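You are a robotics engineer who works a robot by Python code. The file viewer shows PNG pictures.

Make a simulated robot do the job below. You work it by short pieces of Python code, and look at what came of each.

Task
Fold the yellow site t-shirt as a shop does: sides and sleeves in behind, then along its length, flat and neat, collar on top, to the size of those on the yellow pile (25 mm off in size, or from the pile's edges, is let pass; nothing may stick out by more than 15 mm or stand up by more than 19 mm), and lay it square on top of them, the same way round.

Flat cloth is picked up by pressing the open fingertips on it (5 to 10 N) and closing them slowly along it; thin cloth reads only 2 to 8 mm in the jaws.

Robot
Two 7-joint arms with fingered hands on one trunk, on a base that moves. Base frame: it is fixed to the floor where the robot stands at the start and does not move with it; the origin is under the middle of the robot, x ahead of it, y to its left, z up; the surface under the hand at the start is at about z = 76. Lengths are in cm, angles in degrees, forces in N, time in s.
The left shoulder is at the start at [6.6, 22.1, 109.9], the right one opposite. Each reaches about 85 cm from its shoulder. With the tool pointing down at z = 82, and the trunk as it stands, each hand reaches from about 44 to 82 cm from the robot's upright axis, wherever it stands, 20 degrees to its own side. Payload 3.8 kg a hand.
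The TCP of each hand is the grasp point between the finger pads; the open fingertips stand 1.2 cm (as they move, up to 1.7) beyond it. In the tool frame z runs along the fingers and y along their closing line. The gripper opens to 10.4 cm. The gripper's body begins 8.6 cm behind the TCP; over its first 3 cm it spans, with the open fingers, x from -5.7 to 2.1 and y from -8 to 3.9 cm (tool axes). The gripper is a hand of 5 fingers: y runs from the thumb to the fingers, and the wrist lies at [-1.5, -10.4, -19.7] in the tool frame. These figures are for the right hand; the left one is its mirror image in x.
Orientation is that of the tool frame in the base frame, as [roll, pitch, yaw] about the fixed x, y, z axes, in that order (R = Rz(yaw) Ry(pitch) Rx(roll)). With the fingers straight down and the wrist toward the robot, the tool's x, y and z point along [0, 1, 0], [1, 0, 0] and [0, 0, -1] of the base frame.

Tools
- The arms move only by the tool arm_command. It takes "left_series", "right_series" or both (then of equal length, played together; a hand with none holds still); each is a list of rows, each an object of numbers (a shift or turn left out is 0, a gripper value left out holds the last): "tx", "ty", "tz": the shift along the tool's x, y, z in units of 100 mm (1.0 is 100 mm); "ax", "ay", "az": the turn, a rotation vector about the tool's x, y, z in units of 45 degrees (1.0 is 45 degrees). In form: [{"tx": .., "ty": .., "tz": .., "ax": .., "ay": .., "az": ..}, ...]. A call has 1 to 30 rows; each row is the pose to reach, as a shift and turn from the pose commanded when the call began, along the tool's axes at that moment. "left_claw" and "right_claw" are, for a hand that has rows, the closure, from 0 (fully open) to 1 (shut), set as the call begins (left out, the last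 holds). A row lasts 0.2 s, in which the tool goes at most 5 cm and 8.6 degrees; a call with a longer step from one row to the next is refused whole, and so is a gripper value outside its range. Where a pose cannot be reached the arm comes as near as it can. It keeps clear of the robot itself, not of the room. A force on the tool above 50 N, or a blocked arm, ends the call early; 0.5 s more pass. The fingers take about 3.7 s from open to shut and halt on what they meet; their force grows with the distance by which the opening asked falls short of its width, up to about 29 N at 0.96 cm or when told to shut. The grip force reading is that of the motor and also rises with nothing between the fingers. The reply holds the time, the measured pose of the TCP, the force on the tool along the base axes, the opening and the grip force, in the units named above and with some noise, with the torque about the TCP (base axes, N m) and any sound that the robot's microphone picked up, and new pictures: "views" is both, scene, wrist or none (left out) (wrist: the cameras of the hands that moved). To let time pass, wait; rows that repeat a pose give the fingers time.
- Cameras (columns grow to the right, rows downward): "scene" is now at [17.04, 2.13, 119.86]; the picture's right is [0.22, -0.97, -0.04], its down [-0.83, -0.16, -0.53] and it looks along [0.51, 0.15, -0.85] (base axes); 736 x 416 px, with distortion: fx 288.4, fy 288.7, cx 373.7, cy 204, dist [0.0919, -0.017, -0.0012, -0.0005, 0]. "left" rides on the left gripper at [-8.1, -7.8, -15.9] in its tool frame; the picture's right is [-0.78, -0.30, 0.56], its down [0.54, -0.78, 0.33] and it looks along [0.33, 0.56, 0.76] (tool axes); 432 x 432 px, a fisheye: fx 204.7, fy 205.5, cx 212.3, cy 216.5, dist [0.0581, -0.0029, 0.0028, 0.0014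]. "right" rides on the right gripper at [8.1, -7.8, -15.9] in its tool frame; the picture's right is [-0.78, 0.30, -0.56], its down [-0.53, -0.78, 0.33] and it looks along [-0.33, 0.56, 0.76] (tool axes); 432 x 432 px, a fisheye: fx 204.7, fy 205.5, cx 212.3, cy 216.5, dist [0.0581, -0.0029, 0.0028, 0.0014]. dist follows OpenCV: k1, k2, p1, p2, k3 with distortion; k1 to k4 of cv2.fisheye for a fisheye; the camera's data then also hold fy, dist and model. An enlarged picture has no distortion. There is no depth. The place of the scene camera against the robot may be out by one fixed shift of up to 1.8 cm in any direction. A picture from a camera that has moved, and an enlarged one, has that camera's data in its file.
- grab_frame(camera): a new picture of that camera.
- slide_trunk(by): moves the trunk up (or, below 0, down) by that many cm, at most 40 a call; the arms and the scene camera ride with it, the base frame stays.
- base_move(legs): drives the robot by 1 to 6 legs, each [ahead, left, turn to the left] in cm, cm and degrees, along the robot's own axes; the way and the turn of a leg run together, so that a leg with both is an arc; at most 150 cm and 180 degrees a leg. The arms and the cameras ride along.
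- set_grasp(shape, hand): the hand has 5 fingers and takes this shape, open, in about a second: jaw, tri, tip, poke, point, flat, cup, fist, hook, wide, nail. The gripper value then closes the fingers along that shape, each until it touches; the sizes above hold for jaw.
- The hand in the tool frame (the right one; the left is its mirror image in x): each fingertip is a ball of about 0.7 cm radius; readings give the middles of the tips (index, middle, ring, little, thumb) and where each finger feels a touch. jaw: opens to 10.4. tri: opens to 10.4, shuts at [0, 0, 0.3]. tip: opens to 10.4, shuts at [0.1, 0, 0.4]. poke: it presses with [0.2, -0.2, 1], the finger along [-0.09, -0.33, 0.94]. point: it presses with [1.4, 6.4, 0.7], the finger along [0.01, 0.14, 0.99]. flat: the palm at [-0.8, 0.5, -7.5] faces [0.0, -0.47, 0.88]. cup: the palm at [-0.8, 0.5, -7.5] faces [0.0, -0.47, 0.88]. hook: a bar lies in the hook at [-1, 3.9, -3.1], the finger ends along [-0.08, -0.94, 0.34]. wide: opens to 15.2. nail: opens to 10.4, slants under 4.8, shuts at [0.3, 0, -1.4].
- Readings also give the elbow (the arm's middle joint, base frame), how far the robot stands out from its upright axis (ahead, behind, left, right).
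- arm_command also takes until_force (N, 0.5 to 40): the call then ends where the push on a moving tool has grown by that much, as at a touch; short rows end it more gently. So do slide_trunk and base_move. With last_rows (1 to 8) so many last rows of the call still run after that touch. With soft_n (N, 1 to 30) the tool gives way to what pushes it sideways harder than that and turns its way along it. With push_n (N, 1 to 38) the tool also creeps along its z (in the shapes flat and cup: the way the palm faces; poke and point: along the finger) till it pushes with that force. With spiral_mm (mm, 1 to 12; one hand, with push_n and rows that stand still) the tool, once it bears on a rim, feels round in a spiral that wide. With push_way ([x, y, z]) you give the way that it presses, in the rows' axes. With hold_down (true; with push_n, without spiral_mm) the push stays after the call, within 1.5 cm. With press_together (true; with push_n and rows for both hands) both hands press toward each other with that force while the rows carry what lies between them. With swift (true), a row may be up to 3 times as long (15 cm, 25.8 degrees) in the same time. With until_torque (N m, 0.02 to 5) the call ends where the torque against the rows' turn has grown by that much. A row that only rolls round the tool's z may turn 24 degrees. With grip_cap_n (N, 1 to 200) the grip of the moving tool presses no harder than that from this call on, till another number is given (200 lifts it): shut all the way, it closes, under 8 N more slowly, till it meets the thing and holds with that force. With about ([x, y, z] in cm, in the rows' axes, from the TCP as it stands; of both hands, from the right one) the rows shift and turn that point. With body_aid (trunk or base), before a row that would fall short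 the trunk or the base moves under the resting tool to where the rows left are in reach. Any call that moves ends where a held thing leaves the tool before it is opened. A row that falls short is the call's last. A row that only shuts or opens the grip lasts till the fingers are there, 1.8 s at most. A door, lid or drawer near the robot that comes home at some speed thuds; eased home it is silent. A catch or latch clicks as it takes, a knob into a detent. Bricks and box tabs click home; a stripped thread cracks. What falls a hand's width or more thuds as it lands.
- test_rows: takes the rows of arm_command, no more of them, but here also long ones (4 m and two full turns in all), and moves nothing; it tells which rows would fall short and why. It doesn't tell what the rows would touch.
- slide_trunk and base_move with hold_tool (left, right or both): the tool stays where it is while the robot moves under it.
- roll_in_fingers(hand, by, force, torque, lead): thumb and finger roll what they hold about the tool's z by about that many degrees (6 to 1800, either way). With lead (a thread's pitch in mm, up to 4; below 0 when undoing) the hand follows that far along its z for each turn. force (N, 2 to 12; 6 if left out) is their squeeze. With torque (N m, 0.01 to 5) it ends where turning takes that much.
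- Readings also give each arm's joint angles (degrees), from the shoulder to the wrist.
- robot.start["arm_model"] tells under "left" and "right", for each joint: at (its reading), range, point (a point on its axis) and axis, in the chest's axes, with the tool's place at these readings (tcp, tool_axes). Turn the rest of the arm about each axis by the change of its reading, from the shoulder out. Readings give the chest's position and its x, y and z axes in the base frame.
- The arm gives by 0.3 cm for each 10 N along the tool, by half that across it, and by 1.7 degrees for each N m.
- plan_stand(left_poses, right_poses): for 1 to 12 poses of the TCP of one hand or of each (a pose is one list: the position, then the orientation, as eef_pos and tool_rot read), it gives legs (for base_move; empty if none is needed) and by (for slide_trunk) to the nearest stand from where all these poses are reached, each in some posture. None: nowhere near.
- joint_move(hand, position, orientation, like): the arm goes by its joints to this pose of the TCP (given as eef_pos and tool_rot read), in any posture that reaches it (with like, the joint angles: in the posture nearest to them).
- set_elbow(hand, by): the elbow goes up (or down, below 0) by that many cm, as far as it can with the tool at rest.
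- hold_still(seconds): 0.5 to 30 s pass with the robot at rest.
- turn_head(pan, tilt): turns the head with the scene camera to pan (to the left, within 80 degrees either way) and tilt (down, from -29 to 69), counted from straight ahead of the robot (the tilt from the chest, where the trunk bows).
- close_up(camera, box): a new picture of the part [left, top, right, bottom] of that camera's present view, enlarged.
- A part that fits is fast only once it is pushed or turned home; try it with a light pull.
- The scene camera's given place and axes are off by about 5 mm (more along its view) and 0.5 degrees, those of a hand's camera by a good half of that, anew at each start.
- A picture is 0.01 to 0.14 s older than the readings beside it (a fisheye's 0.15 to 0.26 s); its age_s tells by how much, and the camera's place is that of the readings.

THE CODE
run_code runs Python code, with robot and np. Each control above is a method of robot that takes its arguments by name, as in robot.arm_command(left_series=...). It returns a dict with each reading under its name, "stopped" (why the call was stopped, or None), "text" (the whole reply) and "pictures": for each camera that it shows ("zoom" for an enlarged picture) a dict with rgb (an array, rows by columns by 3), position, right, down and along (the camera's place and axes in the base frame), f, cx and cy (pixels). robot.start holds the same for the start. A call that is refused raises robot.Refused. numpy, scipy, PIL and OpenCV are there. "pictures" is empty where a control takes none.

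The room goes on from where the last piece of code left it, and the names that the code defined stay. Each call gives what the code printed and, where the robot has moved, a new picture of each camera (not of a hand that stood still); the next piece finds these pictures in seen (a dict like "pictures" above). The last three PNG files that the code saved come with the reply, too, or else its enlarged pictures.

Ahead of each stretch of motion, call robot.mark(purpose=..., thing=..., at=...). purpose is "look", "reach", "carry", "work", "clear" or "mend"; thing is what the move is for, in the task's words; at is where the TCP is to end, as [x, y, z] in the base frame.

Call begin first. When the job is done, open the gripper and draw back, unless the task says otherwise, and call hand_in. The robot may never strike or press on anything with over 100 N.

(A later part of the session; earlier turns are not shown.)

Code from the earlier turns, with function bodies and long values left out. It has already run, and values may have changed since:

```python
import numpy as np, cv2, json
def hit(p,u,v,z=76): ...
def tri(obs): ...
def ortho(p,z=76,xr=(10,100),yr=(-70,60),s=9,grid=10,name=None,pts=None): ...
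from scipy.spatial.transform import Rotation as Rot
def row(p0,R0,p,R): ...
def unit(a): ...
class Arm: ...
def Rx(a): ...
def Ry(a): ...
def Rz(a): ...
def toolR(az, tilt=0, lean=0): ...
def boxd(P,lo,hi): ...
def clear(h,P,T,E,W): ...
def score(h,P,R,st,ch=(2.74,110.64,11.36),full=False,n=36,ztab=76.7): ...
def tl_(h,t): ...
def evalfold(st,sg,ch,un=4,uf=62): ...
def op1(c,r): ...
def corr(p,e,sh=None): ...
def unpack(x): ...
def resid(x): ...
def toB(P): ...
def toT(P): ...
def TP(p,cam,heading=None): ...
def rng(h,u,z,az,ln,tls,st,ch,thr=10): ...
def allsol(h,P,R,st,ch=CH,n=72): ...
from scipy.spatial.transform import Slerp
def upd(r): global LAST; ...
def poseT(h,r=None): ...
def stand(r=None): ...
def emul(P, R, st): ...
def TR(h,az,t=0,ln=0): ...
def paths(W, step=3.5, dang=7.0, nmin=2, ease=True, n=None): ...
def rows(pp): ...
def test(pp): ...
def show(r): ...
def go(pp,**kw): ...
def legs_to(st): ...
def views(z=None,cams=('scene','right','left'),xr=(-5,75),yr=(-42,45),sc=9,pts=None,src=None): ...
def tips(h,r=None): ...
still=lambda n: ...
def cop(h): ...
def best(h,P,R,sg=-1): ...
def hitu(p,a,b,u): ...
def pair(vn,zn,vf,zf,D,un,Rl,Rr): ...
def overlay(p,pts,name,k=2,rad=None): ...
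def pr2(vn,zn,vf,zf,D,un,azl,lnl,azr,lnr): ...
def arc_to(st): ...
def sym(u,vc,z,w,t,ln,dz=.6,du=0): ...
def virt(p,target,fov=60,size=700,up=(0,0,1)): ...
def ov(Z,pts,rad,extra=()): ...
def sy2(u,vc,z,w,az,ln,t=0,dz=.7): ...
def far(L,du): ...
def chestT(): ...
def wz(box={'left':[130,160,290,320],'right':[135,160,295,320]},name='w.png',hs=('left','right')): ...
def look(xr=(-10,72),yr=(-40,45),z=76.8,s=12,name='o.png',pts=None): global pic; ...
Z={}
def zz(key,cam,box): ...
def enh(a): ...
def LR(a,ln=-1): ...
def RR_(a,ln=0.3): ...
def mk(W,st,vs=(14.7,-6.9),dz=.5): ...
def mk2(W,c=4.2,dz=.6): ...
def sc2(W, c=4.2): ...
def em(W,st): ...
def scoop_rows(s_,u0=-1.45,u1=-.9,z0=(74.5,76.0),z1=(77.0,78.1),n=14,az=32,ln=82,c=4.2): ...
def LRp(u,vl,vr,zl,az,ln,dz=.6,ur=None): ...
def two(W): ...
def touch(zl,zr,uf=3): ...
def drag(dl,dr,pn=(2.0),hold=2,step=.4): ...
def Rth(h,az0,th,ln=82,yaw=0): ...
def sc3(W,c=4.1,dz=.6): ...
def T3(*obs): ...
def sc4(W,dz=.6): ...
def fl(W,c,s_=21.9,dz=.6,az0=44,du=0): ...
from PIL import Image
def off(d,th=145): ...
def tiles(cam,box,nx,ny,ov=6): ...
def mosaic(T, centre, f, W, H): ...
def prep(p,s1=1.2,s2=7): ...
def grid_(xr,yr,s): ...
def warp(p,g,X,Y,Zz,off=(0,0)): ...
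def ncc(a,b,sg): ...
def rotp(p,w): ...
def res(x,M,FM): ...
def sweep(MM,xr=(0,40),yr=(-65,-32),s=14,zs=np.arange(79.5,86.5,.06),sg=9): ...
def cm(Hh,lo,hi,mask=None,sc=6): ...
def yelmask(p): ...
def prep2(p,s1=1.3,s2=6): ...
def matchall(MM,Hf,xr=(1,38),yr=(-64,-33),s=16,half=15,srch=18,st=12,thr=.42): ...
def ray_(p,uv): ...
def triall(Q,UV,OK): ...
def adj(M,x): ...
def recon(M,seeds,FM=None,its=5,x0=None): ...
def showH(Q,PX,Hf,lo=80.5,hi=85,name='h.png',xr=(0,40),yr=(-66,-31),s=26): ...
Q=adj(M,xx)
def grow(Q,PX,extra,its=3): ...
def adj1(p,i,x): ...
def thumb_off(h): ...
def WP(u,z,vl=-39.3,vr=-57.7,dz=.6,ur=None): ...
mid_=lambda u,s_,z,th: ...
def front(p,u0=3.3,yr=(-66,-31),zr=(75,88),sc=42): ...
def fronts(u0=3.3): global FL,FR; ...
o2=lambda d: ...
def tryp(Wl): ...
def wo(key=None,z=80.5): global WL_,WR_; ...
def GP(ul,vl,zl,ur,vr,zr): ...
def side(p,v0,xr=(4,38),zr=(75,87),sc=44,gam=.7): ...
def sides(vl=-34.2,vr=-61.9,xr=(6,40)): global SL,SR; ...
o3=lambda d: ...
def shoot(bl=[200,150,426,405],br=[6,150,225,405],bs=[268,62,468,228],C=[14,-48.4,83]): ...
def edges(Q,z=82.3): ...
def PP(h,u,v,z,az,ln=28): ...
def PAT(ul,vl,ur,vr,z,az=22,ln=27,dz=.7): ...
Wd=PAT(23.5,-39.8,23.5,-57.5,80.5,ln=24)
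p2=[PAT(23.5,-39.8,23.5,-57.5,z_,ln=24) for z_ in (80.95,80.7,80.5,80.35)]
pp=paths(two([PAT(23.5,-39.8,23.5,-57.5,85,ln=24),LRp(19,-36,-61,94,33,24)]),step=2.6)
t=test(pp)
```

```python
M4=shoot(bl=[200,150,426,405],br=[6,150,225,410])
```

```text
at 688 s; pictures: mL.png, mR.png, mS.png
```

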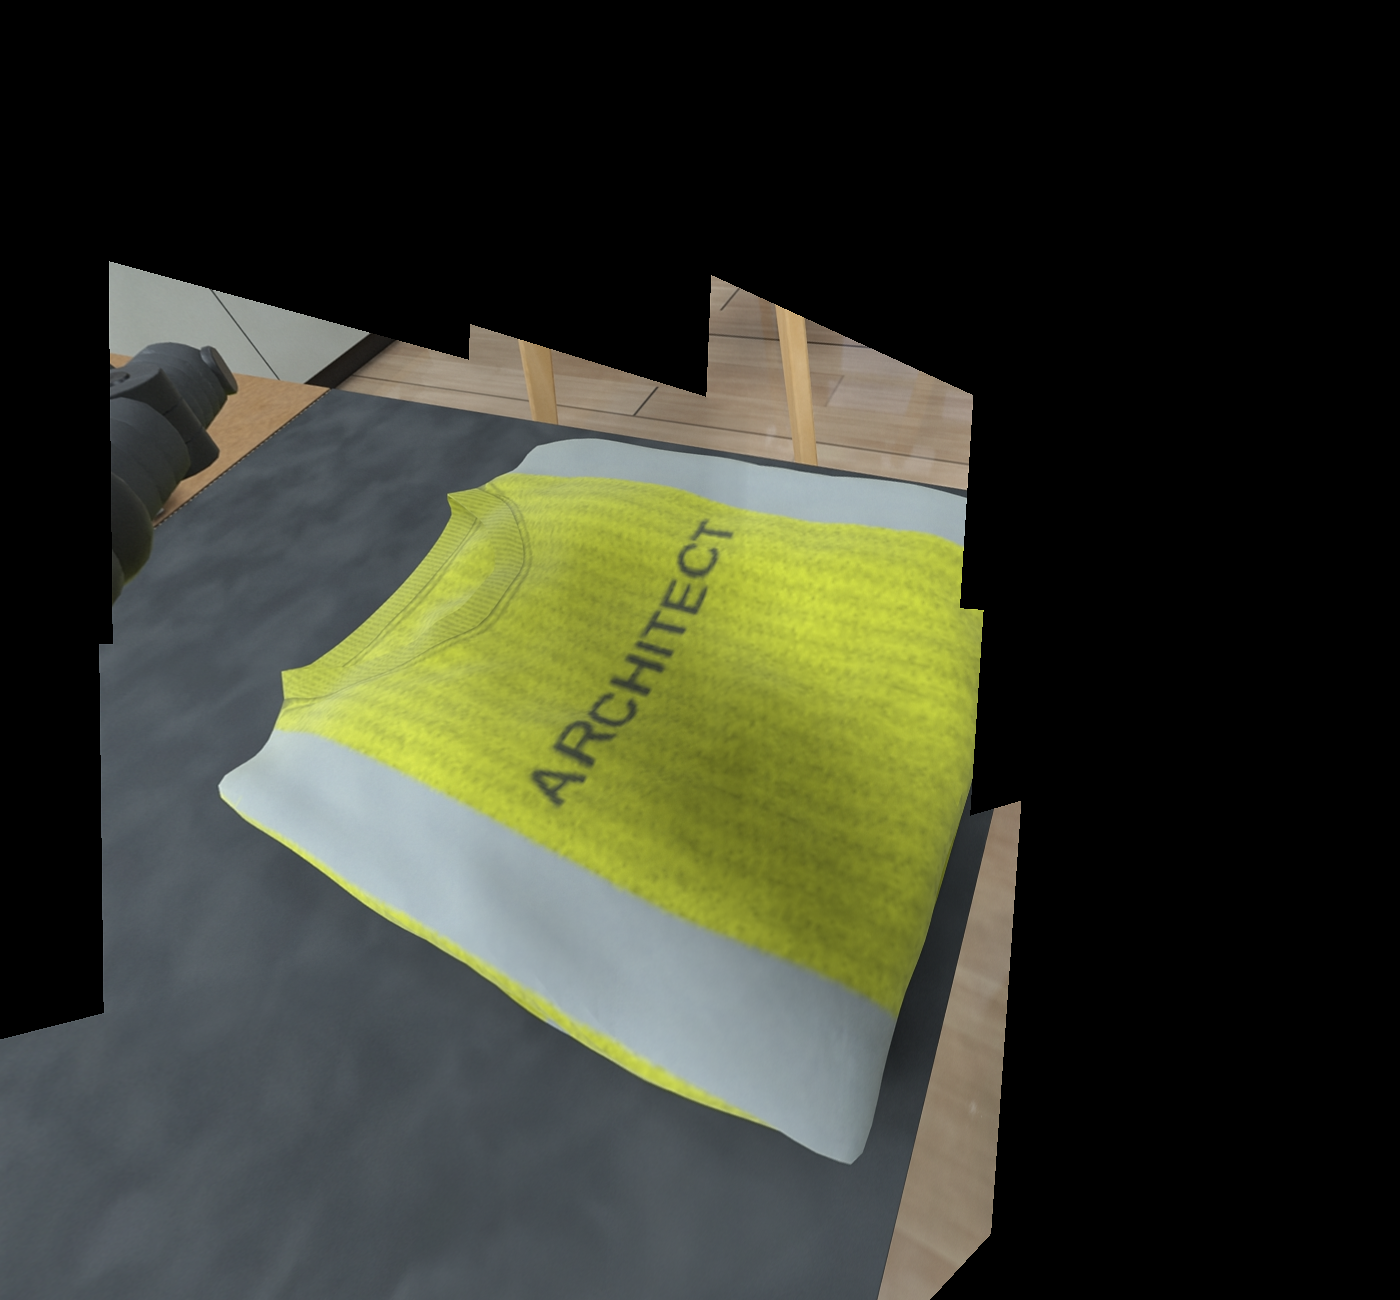

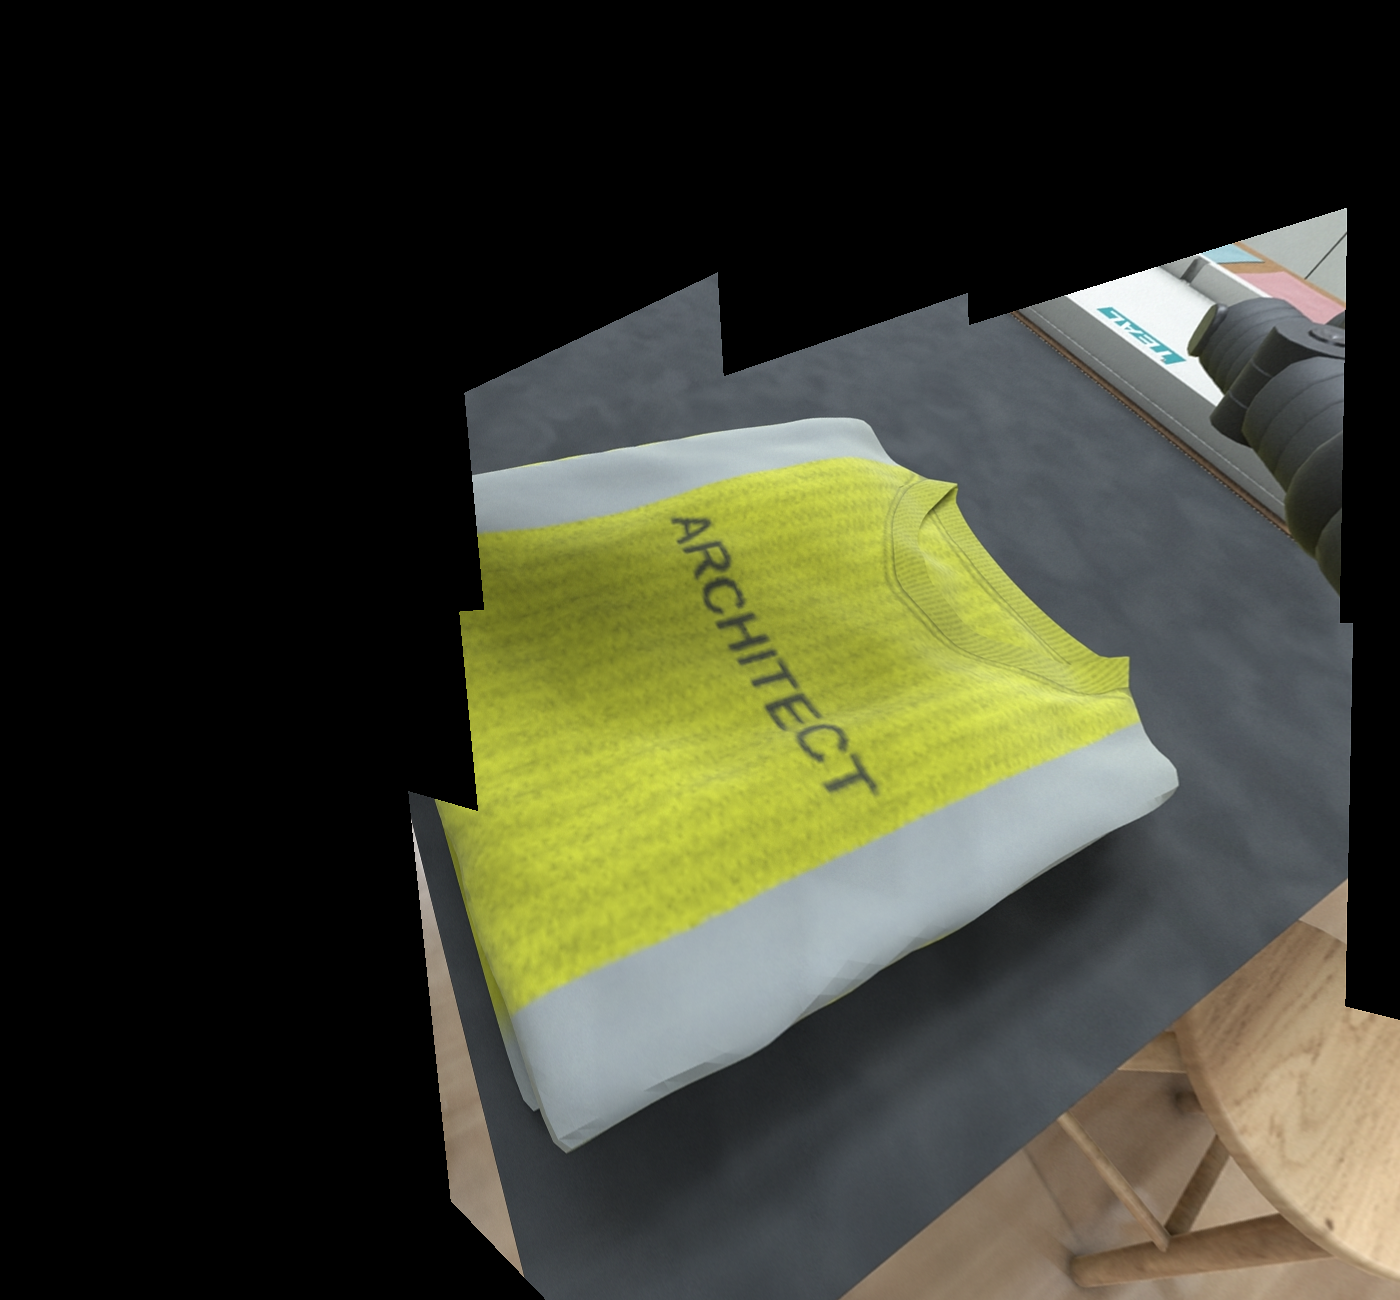

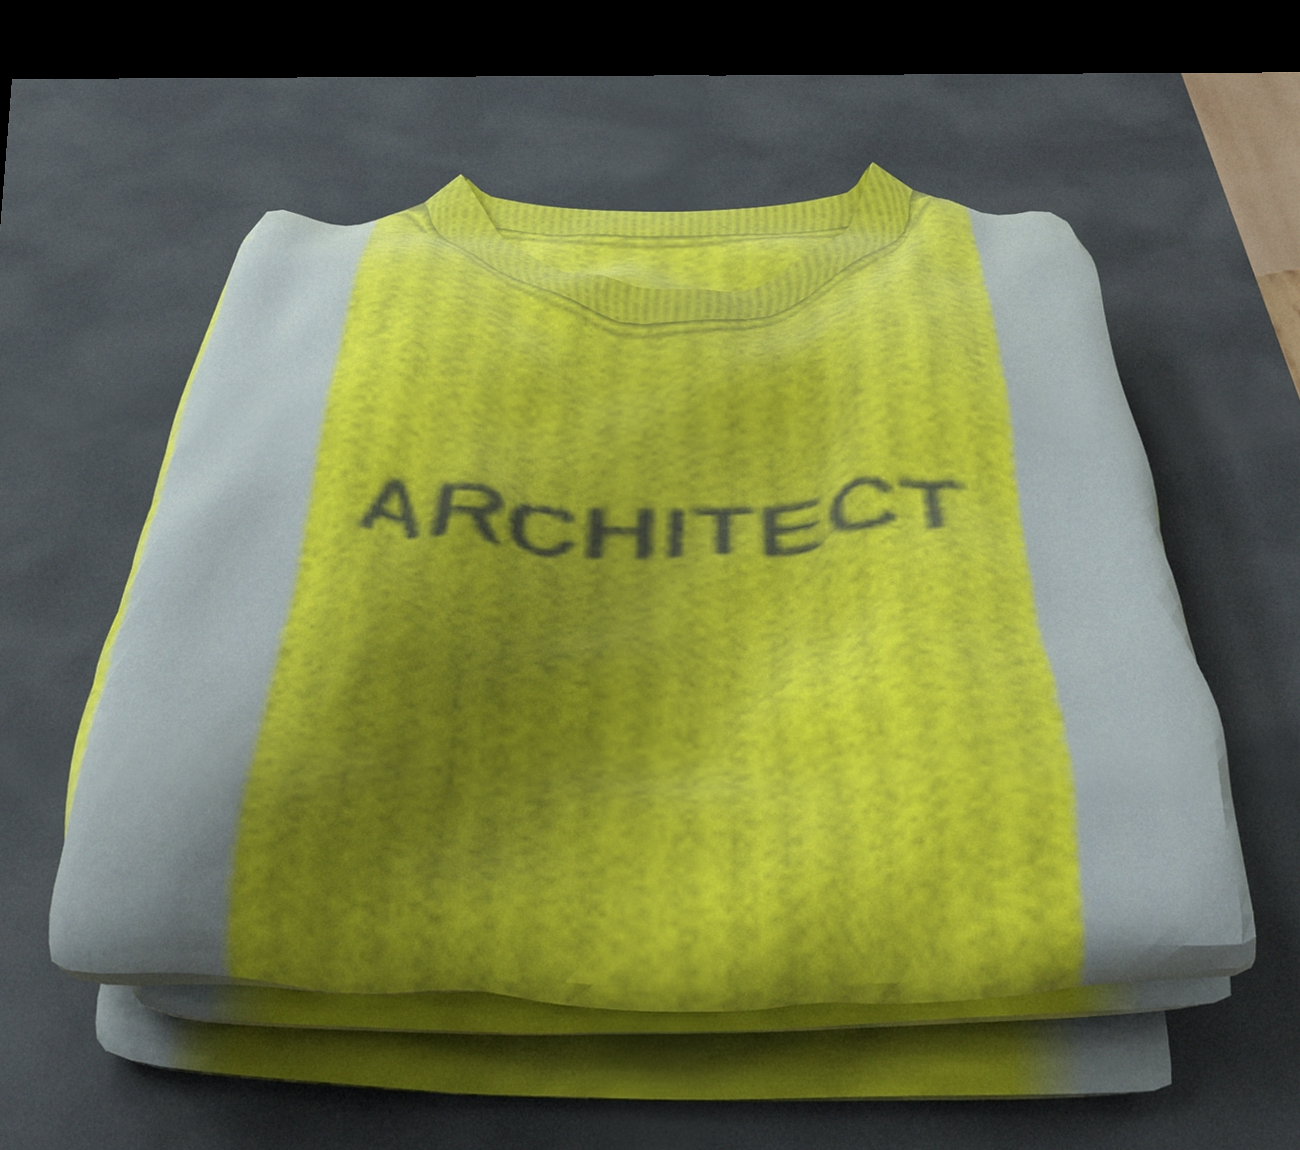

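```python
FM4={'Ltip':((282,672),(957,484),(461,175)),'Rtip':((448,493),(1129,657),(872,163)),'Lstripe':((276,728),(897,465),(371,222)),'Rstripe':((512,473),(1139,721),(968,208)),'Afoot':((559,804),(673,519),(362,526)),'Tfoot':((730,534),(834,792),(941,527)),'plow':(None,(534,1110),(1168,1082)),'Lsh':((219,786),(865,422),(270,211)),'Rsh':((541,445),(1176,772),(1047,212)),'Lnear':((850,1163),None,(55,962)),'Rnear':(None,(566,1151),(1250,963))}
seeds4=[(30,-39,82.6),(30,-58,82.4),(17,-40.3,83),(17,-56.8,83),(27,-49,82.0),(17,-49,82.1),(33,-48,80.8),(10,-50,82.6),(23,-40,83),(23,-57,83),(23,-46,82),(11,-57,83.2),(11,-42,83),(5,-49,83.2),(6,-57,83.2),(5,-40,83.2)]
FM4b={k_:v for k_,v in FM4.items() if k_ not in('Lsh','Rsh','Lnear','Rnear')}
x4,PX5,Hf5=recon(M4,seeds4,FM4b,its=6); Q4=adj(M4,x4); print(x4.round(1)); showH(Q4,PX5,Hf5,hi=85.6); print(np.percentile(PX5[:,2],[0,10,25,50,75,90,100]).round(2))
for n,f in FM4.items(): print(n,tri([(Q4[c],*t) for c,t in zip('LRS',f) if t])[0].round(1),' unadjusted',tri([(M4[c],*t) for c,t in zip('LRS',f) if t])[0].round(1))
edges(Q4)
print('near edge',[hit(Q4['S'],*p,z=81.3)[:2].round(1).tolist() for p in[(90,982),(380,993),(700,1011),(1000,992),(1235,975)]],'pile',hit(Q4['S'],650,1034,z=78.9).round(1),hit(Q4['S'],700,1100,z=76.9).round(1))
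Image.fromarray(np.hstack([np.array(ortho(Q4[n],z=82,xr=(-2,40),yr=(-67,-30),s=20,grid=5)) for n in 'LR'])).save('o.png')
```

```text
0 1036 1027 0.011
1 1117 1110 0.008
2 1120 1116 0.008
3 1117 1112 0.007
4 1113 1107 0.007
5 1116 1110 0.007
[-1.5  0.6 -0.1 -0.  -0.4  1.1  0.4  0.3  0.4  0.4  0.3 -0.7  0.8 -0.7 -0.3 -0.4  0.1 -0.3]
[80.42 81.2  81.87 82.25 82.75 83.15 83.49]
Ltip [ 37.5 -40.9  80.9]  unadjusted [ 38.2 -40.7  80.4]
Rtip [ 37.2 -56.1  81.4]  unadjusted [ 38.2 -56.2  80.7]
Lstripe [ 34.5 -38.1  81. ]  unadjusted [ 35.  -37.8  80.5]
Rstripe [ 34.1 -59.2  81.4]  unadjusted [ 35.  -59.4  80.7]
Afoot [ 16.4 -40.2  82.7]  unadjusted [ 16.6 -40.   82.4]
Tfoot [ 16.1 -56.4  82.8]  unadjusted [ 16.5 -56.5  82.2]
plow [  2.  -61.1  77.2]  unadjusted [  1.9 -61.3  77.3]
Lsh [ 33.7 -34.6  81.9]  unadjusted [ 34.1 -34.3  81.5]
Rsh [ 33.3 -61.9  81.7]  unadjusted [ 34.2 -62.2  81. ]
Lnear [  2.3 -34.5  81.8]  unadjusted [  2.5 -34.4  81.4]
Rnear [  2.8 -62.5  81.1]  unadjusted [  2.7 -62.6  81.3]
u    [4, 7, 10, 13, 16, 19, 22, 25, 28, 31]
left [np.float64(-34.3), np.float64(-33.9), np.float64(-33.6), np.float64(-33.5), np.float64(-33.7), np.float64(-33.7), np.float64(-33.6), np.float64(-33.8), np.float64(-33.9), np.float64(-34.0)]
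right [np.float64(-62.5), np.float64(-62.6), np.float64(-62.7), np.float64(-62.7), np.float64(-62.7), np.float64(-62.8), np.float64(-62.7), np.float64(-62.7), np.float64(-62.7), np.float64(-62.7)]
width [28.2 28.7 29.1 29.2 29.  29.1 29.1 28.9 28.8 28.7]
[  3.1 -35.6 105.5] [  3.6 -61.1 105.5]
near edge [[2.1, -35.3], [1.8, -42.2], [1.3, -49.6], [1.8, -56.5], [2.3, -62.0]] pile [  2.3 -48.4  78.9] [  1.7 -49.6  76.9]
at 688 s; pictures: h.png, o.png
```

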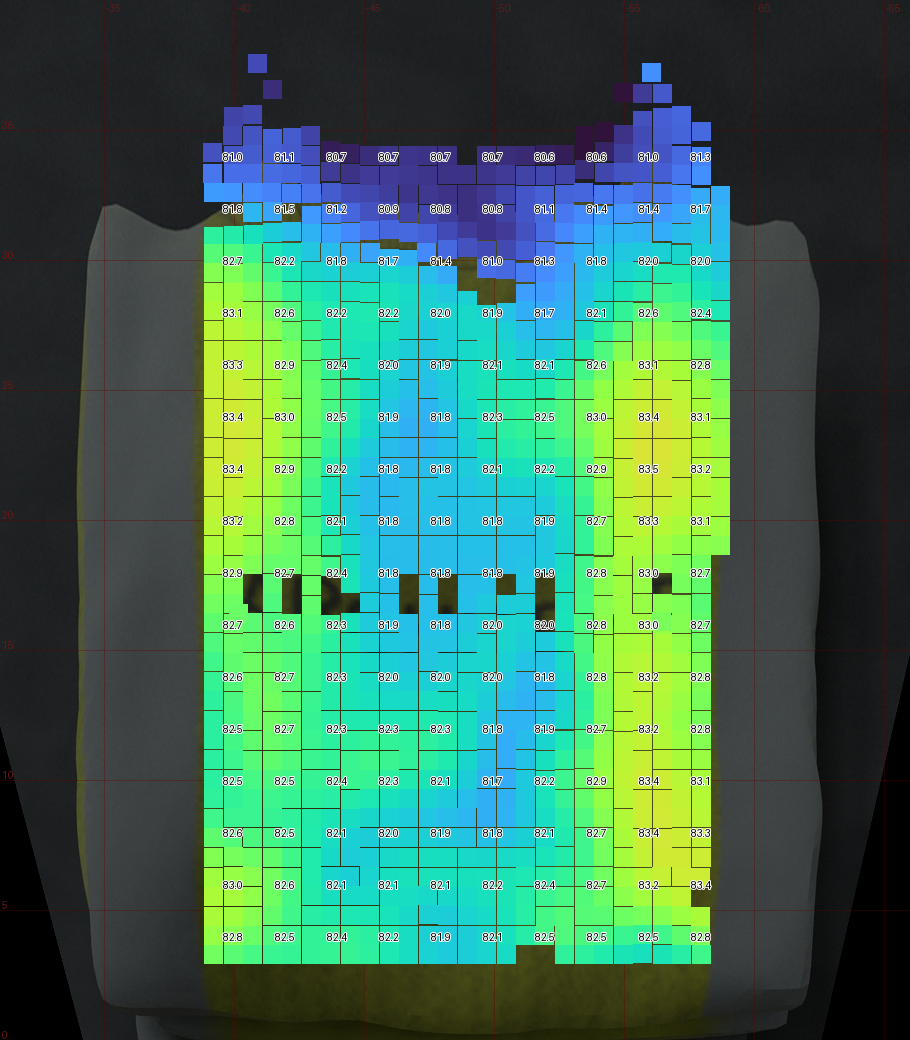

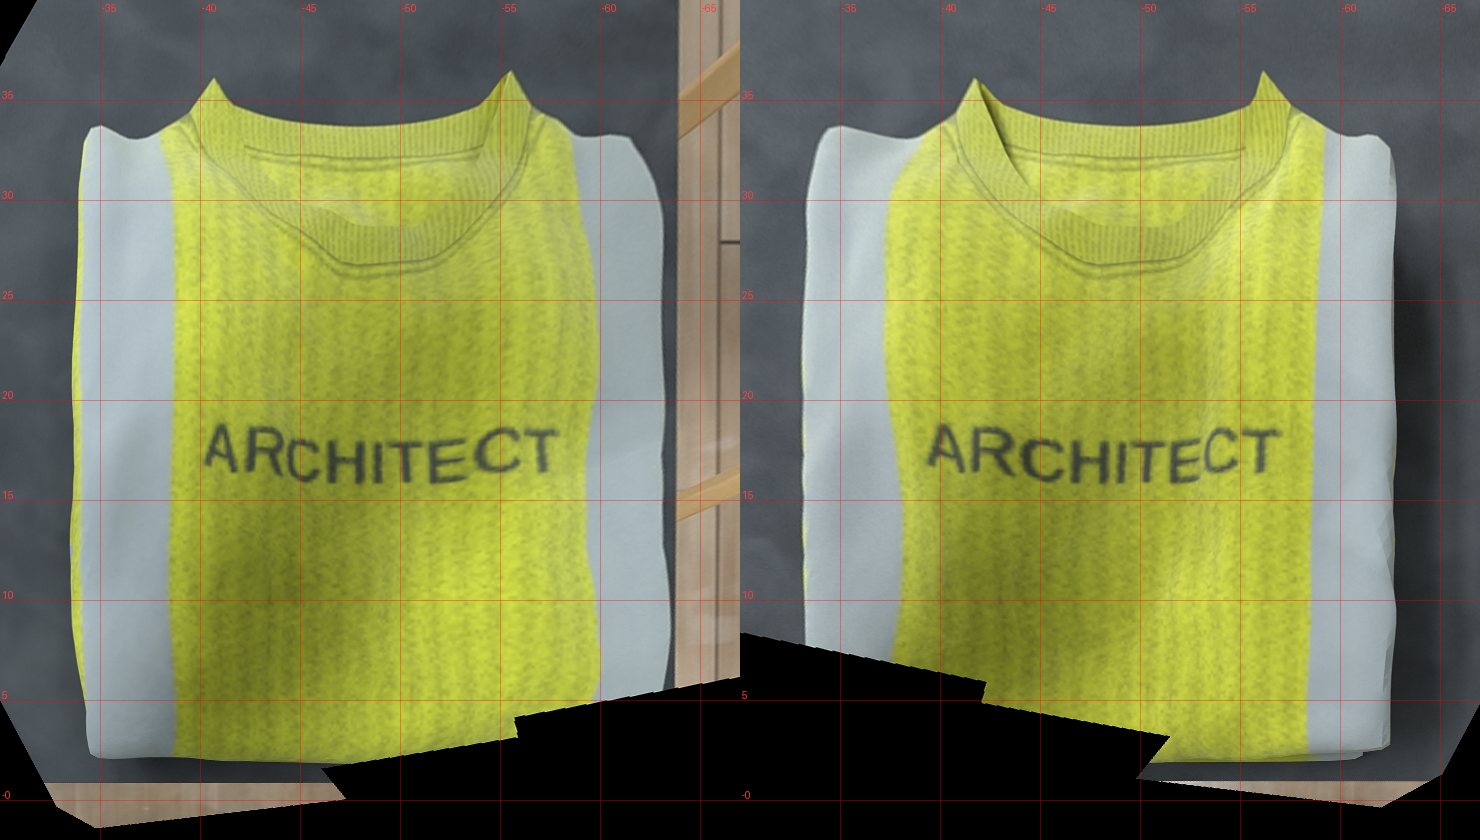

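```python
for k_,p in Z.items(): print(k_,p['position'].round(0),end='; ')
a=np.array(ortho(Q['L'],z=78.5,xr=(0,40),yr=(-38,-32),s=32,grid=1)); b=np.array(ortho(Q['R'],z=78.5,xr=(0,40),yr=(-65,-59),s=32,grid=1))
c=np.array(ortho(Q['L'],z=76.5,xr=(0,40),yr=(-38,-32),s=32,grid=1)); d=np.array(ortho(Q['R'],z=76.5,xr=(0,40),yr=(-65,-59),s=32,grid=1))
e=np.array(ortho(Q4['L'],z=81.5,xr=(0,40),yr=(-38,-32),s=32,grid=1)); f_=np.array(ortho(Q4['R'],z=81.5,xr=(0,40),yr=(-65,-59),s=32,grid=1))
sp=np.full((a.shape[0],20,3),255,'u1')
Image.fromarray(np.hstack([a,b,sp,c,d,sp,e,f_])).save('o.png')
```

```text
sL [  2.   3. 113.]; sR [  2.   3. 113.]; lL [45. 17. 98.]; rL [ 40. -10.  98.]; lR [40. 17. 98.]; rR [46. -9. 99.]; left [45. 17. 98.]; right [46. -9. 99.]; a [-21. -49. 122.]; b [-21.   3. 121.]; hl [-21.   3. 121.]; hr [-21.   3. 121.]; wl [-20.  21.  73.]; wr [-20. -12.  74.]; wrl [-20. -12.  73.]; wlr [-20.  21.  72.]; l1 [ 38. -32. 103.]; r1 [ 38. -65. 103.]; s1 [-10. -49. 119.]; L [ 39. -21. 106.]; R [ 40. -76. 107.]; S [-23. -50. 119.]; L2 [ 26. -21. 106.]; R2 [ 26. -76. 107.]; L3 [ 26. -21. 106.]; R3 [ 26. -76. 107.]; S0 [-23. -50. 119.]; S1 [-23. -50. 119.]; S2 [-23. -50. 119.]; S3 [-23. -50. 119.]; T0 [-23. -50. 119.]; T1 [-23. -50. 119.]; T2 [-23. -50. 119.]; T3 [-23. -50. 119.];
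at 688 s; pictures: o.png
```

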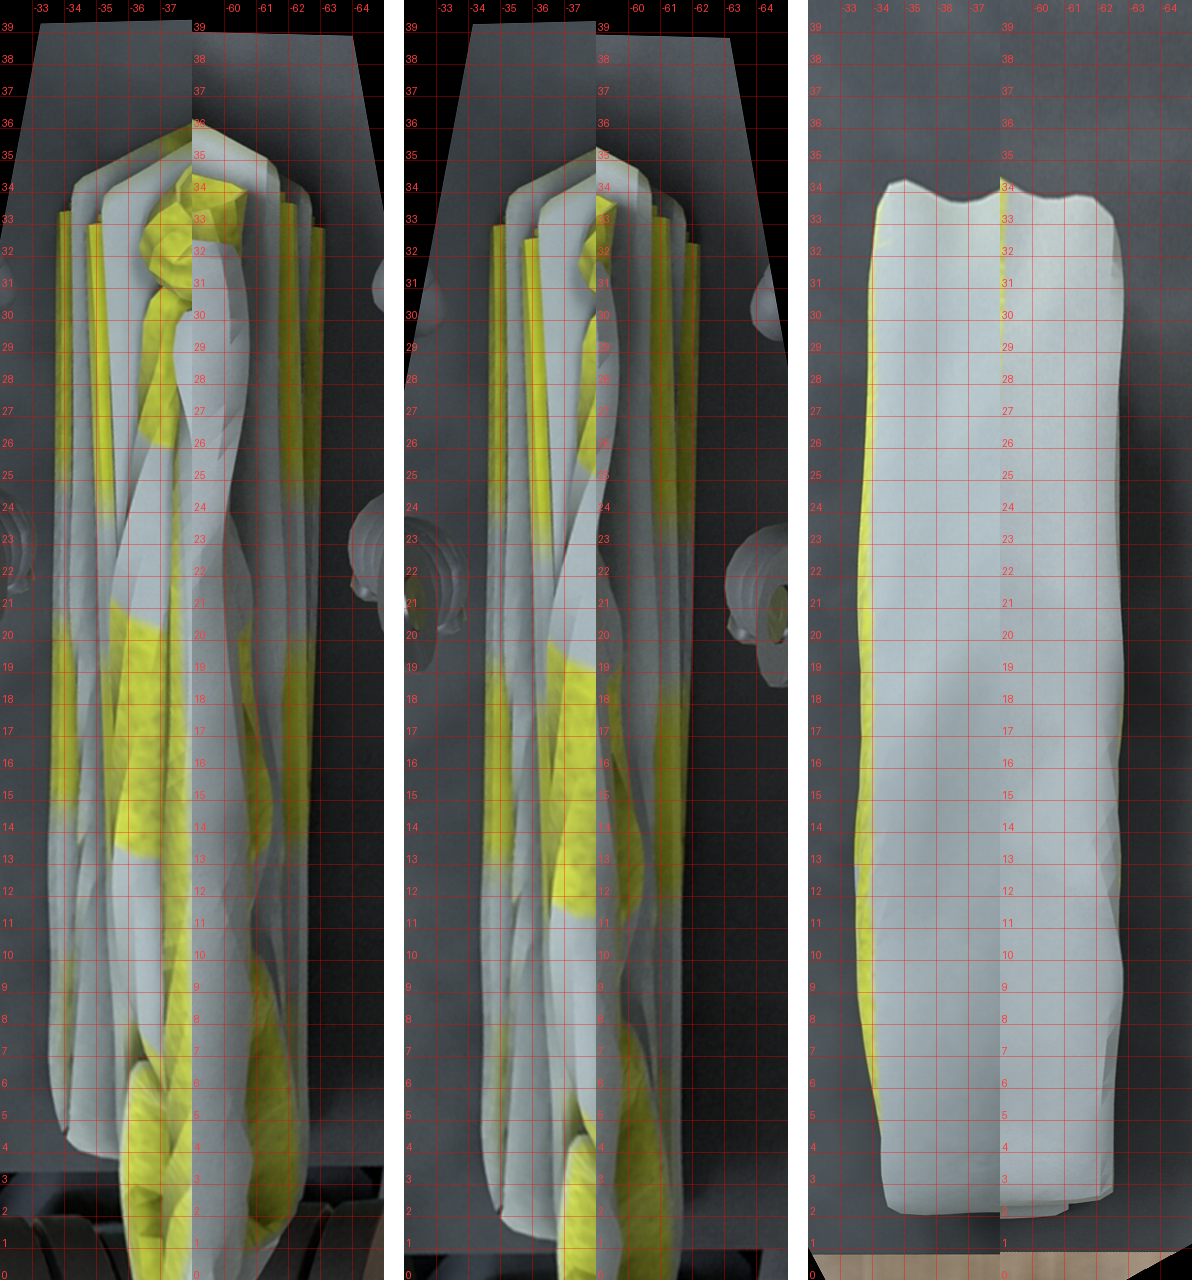

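```python
def WALL(u,vpad,z,pitch,tilt=6,yaw=0):
    f=np.array([np.cos(np.radians(pitch)),0,-np.sin(np.radians(pitch))]); n=np.array([0,-1.,0])
    y=.882*f-.471*n; zz_=.471*f+.882*n; y/=np.linalg.norm(y); zz_/=np.linalg.norm(zz_); R=np.c_[np.cross(y,zz_),y,zz_]
    R=Rz(yaw)@Rot.from_euler('x',tilt,degrees=True).as_matrix()@R
    tp=np.array([[1.2,10.6,-1.9],[3.2,9.8,-2.4]]).mean(0)
    return (np.array([u,vpad+.72,z])-R@tp,R)
st=stand()
for pitch in (50,60,70,80):
    print(pitch,[int(score('left',*WALL(u,-34.5,80.2,pitch),st)) for u in (6,10,16,22,28)])
P,R=WALL(10,-34.5,80.2,70)
for n,p in dict(index=[-1.2,9.6,-2.4],mid=[1.2,10.6,-1.9],ring=[3.2,9.8,-2.4],little=[5.5,7.6,-3.6],thumb=[-4.1,5.7,-4.7],palm=[.8,.5,-7.5],wrist=[1.5,-10.4,-19.7],cam=[-8.1,-7.8,-15.9]).items(): print(n,(P+R@np.array(p)).round(1))
for pitch in (62,70,78):
    pp=paths({'left':[WALL(13,-31,89,pitch-18,tilt=-25),WALL(7,-31.5,82.5,pitch),WALL(6.5,-32.3,80.2,pitch)]},step=3,dang=7.5); print(pitch,len(pp['left']),test(pp)[:300])
```

```text
50 [1, 9, 21, 35, 50]
60 [7, 16, 29, 44, 57]
70 [16, 24, 39, 54, 52]
80 [25, 35, 47, 46, 32]
index [ 13. -34.  82.]
mid [ 11.1 -33.8  80.1]
ring [  8.9 -33.8  80.3]
little [  5.9 -33.9  81.9]
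thumb [ 14.2 -34.4  87.2]
palm [  7.5 -34.8  91. ]
wrist [  1.6 -30.7 105.7]
cam [ 12.  -32.7 105. ]
62 25 every row is in reach
70 26 every row is in reach
78 26 every row is in reach
at 688 s; pictures: scene
```

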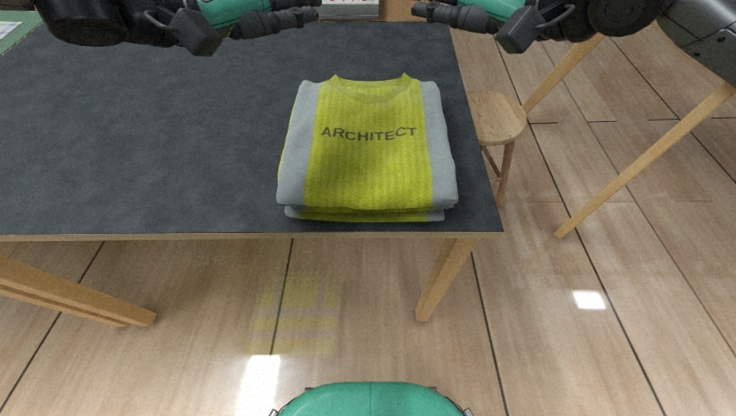

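```python
tpL=np.array([2.2,10.2,-2.15]); P0,R0=poseT('left'); P1,R1=WALL(7.5,-32.2,80.3,70); print('tip now',(P0+R0@tpL).round(1))
sl=Slerp([0,1],Rot.from_matrix([R0,R1])); print(np.degrees(Rot.from_matrix(R0.T@R1).magnitude()))
wp=[(np.array(p)-sl(f).as_matrix()@tpL,sl(f).as_matrix()) for f,p in((.45,[20,-33.5,93]),(.85,[10.5,-30.3,85.5]))]+[(P1,R1)]
pp=paths({'left':wp},step=3.2,dang=7.8); t=test(pp); print(t,len(pp['left'])); assert 'every row' in t
low=[min((P+R@np.array(p))[2] for p in([-1.2,9.6,-2.4],[1.2,10.6,-1.9],[5.5,7.6,-3.6],[-4.1,5.7,-4.7])) for P,R in pp['left']]
print(np.c_[np.array([P+R@tpL for P,R in pp['left']]),low,np.array([P+R@[-8.1,-7.8,-15.9] for P,R in pp['left']])].round(1)[::2])
robot.mark(purpose='work',thing='yellow site t-shirt',at=toB(P1).tolist())
go(pp)
print(tips('left').round(1))
Image.fromarray(robot.close_up(camera='left',box=[150,60,400,310])['pictures']['zoom']['rgb']).resize((900,900),Image.LANCZOS).save('w.png')
Image.fromarray(zz('E0','scene',[240,66,478,230])).resize((1472,832),Image.LANCZOS).save('s.png')
```

```text
tip now [ 27.5 -38.8  99.5]
123.3732185260706
every row is in reach 18
[[ 27.2 -38.6  99.3  99.3   3.2 -36.  105.6]
 [ 25.7 -37.5  98.1  98.    2.6 -37.8 107.3]
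 [ 23.7 -36.1  96.4  96.1   2.5 -39.1 109.1]
 [ 21.4 -34.5  94.3  94.    3.1 -39.4 110.5]
 [ 18.9 -32.8  92.1  91.8   4.3 -38.6 111.3]
 [ 15.9 -31.4  89.8  89.9   5.4 -37.  111.6]
 [ 12.8 -30.5  87.5  87.7   6.6 -34.9 111.2]
 [ 10.1 -30.3  85.1  85.2   8.1 -32.5 109.8]
 [  8.  -31.2  81.3  81.2   9.3 -30.8 106.1]]
t 691.7 stopped: None stand [-41.  -48.7   0.7] chest 110.73
  left [  6.91 -38.95  87.7 ] z-axis [ 0.16 -0.83 -0.54] F [ 0.7 -0.2 -0.4] gap 0.0 grip 0.0 q [ 116.   62. -113.  124.   82.  -52.  149.]
  right [ 19.16 -61.03  94.27] z-axis [ 0.34  0.22 -0.91] F [-0.1 -0.4  0.5] gap 0.0 grip 0.0 q [ 60.  52. -44. 112.  55. -50.  17.]
   left joints allow a turn about the tool's z of : [80.0, -100.0]
[[ 10.5 -31.6  81.9]
 [  8.8 -31.4  80.3]
 [  6.3 -31.3  80.2]
 [  3.4 -31.5  82. ]
 [ 11.6 -32.1  87.1]]
at 692 s; pictures: scene, left, w.png, s.png
```

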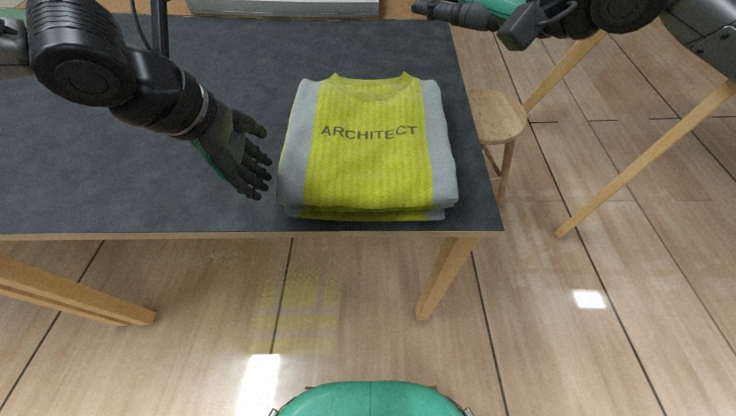

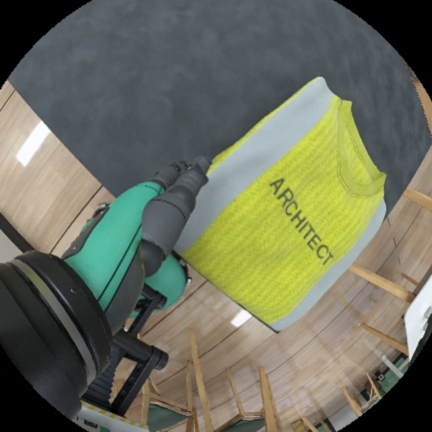

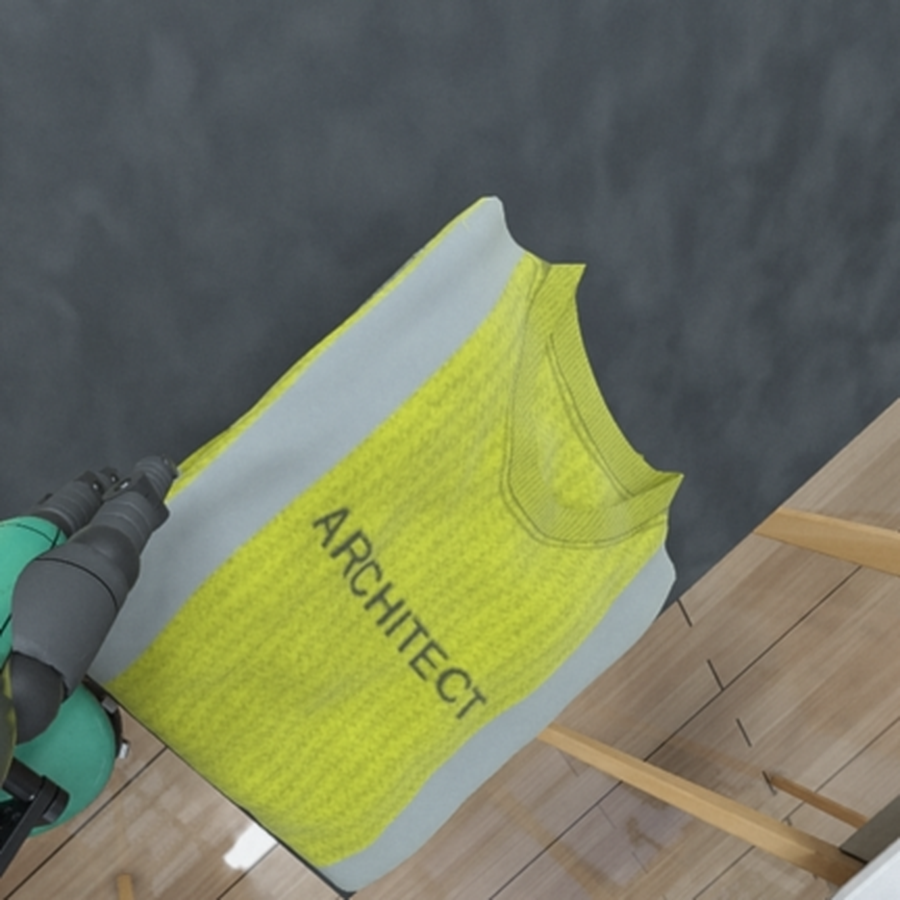

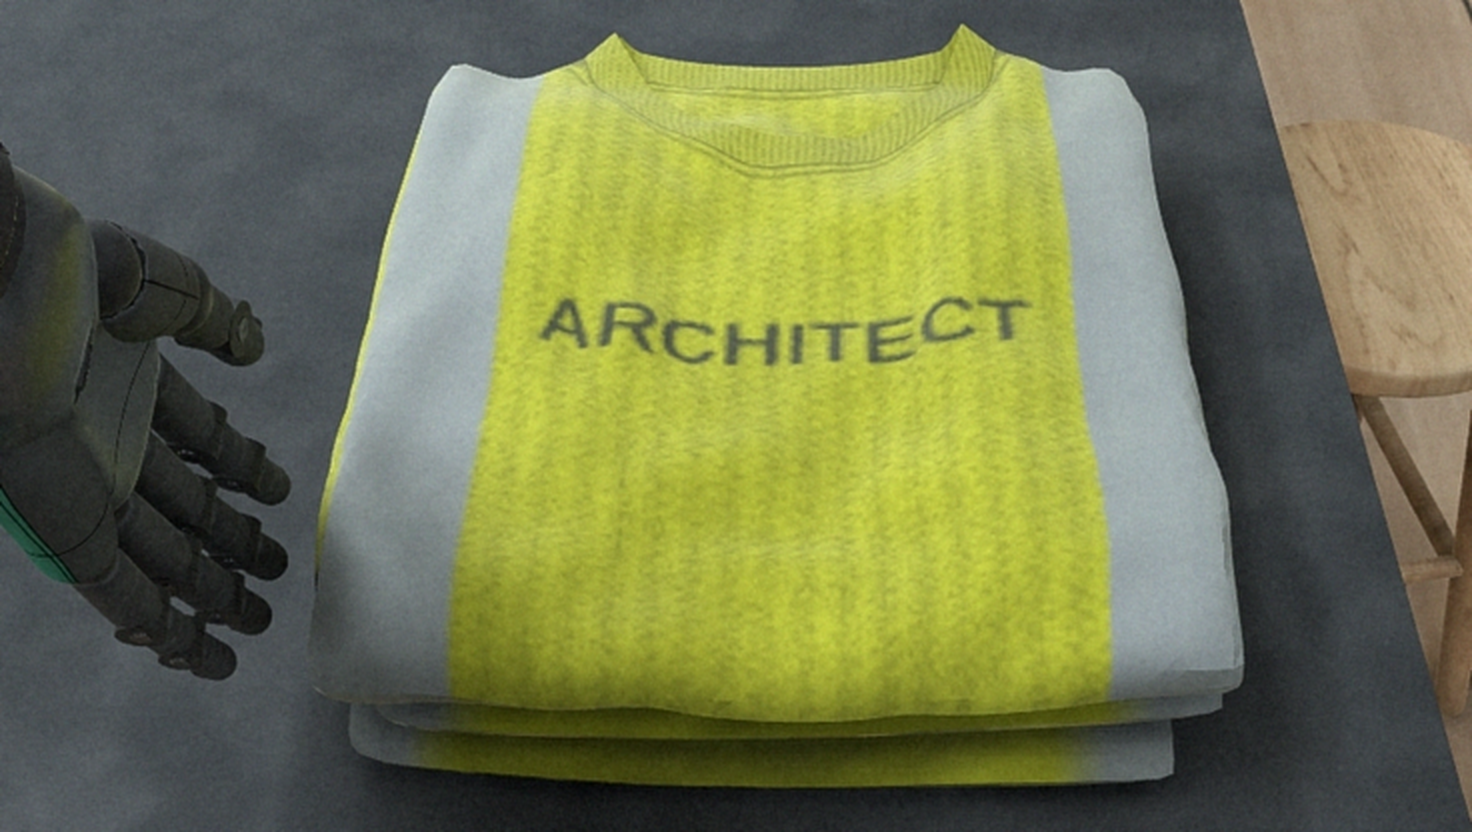

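```python
seenT=[(268,483),(265,557),(250,613),(216,660)]
for p,tp_ in zip(seenT,tips('left')): print(tp_.round(1),hit(Z['E0'],p[0]/2,p[1]/2,z=tp_[2]+.4).round(1))
WLc=TP(robot.close_up(camera='left',box=[150,60,400,310])['pictures']['zoom'],'left'); print(WLc['position'].round(1))
Image.fromarray(np.hstack([np.array(ortho(p,z=z_,xr=(0,40),yr=(-42,-28),s=28,grid=1)) for p,z_ in((WLc,81.2),(Z['E0'],81.7))])).save('o.png')
```

```text
[ 10.5 -31.6  81.9] [  9.9 -31.9  82.3]
[  8.8 -31.4  80.3] [  8.2 -31.7  80.7]
[  6.3 -31.3  80.2] [  6.  -31.6  80.6]
[  3.4 -31.5  82. ] [  2.8 -31.9  82.4]
[  9.6 -30.6 105.4]
at 692 s; pictures: o.png
```

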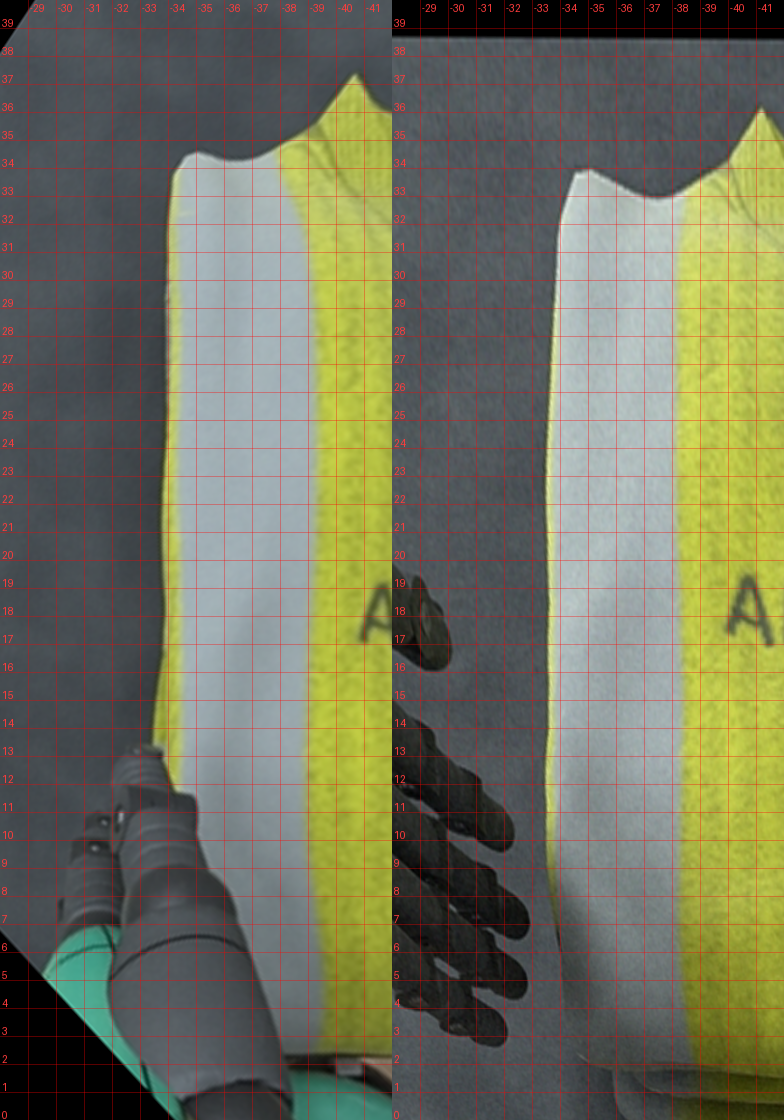

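```python
wp=[WALL(8,-34.2,80.25,70),WALL(10.5,-34.7,80.25,70),WALL(21,-34.7,80.3,70),WALL(26.5,-34.45,80.4,70),WALL(28,-32.5,80.6,70)]
pp=paths({'left':wp},step=.95); t=test(pp); print(t,len(pp['left'])); assert 'every row' in t
robot.mark(purpose='work',thing='yellow site t-shirt',at=toB(wp[-1][0]).tolist())
go(pp,until_force=3.5)
print(tips('left').round(1))
WLd=TP(robot.close_up(camera='left',box=[100,130,330,400])['pictures']['zoom'],'left'); print(WLd['position'].round(1))
Image.fromarray(zz('E1','scene',[240,66,478,230])).resize((1472,832),Image.LANCZOS).save('s.png')
Image.fromarray(np.hstack([np.array(ortho(p,z=z_,xr=(0,40),yr=(-42,-28),s=28,grid=1)) for p,z_ in((Z['E0'],81.7),(Z['E1'],81.7))])).save('o.png')
```

```text
every row is in reach 27
t 701.6 stopped: None stand [-41.  -48.7   0.7] chest 110.92
  left [ 27.36 -39.24  88.17] z-axis [ 0.17 -0.83 -0.53] F [ 0.9 -0.2 -0.4] gap 0.0 grip 0.0 q [ 105.   33. -103.   69.  103.  -54.  117.]
  right [ 19.16 -61.02  94.26] z-axis [ 0.34  0.22 -0.91] F [ 0.1 -0.7  0.5] gap 0.0 grip 0.1 q [ 59.  52. -44. 112.  55. -49.  17.]
   left joints allow a turn about the tool's z of : [140.0, -40.0]
[[ 30.9 -31.9  82.4]
 [ 29.3 -31.7  80.7]
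 [ 26.8 -31.7  80.6]
 [ 23.9 -31.9  82.4]
 [ 32.  -32.4  87.6]]
[ 29.9 -30.9 105.8]
at 702 s; pictures: scene, left, s.png, o.png
```

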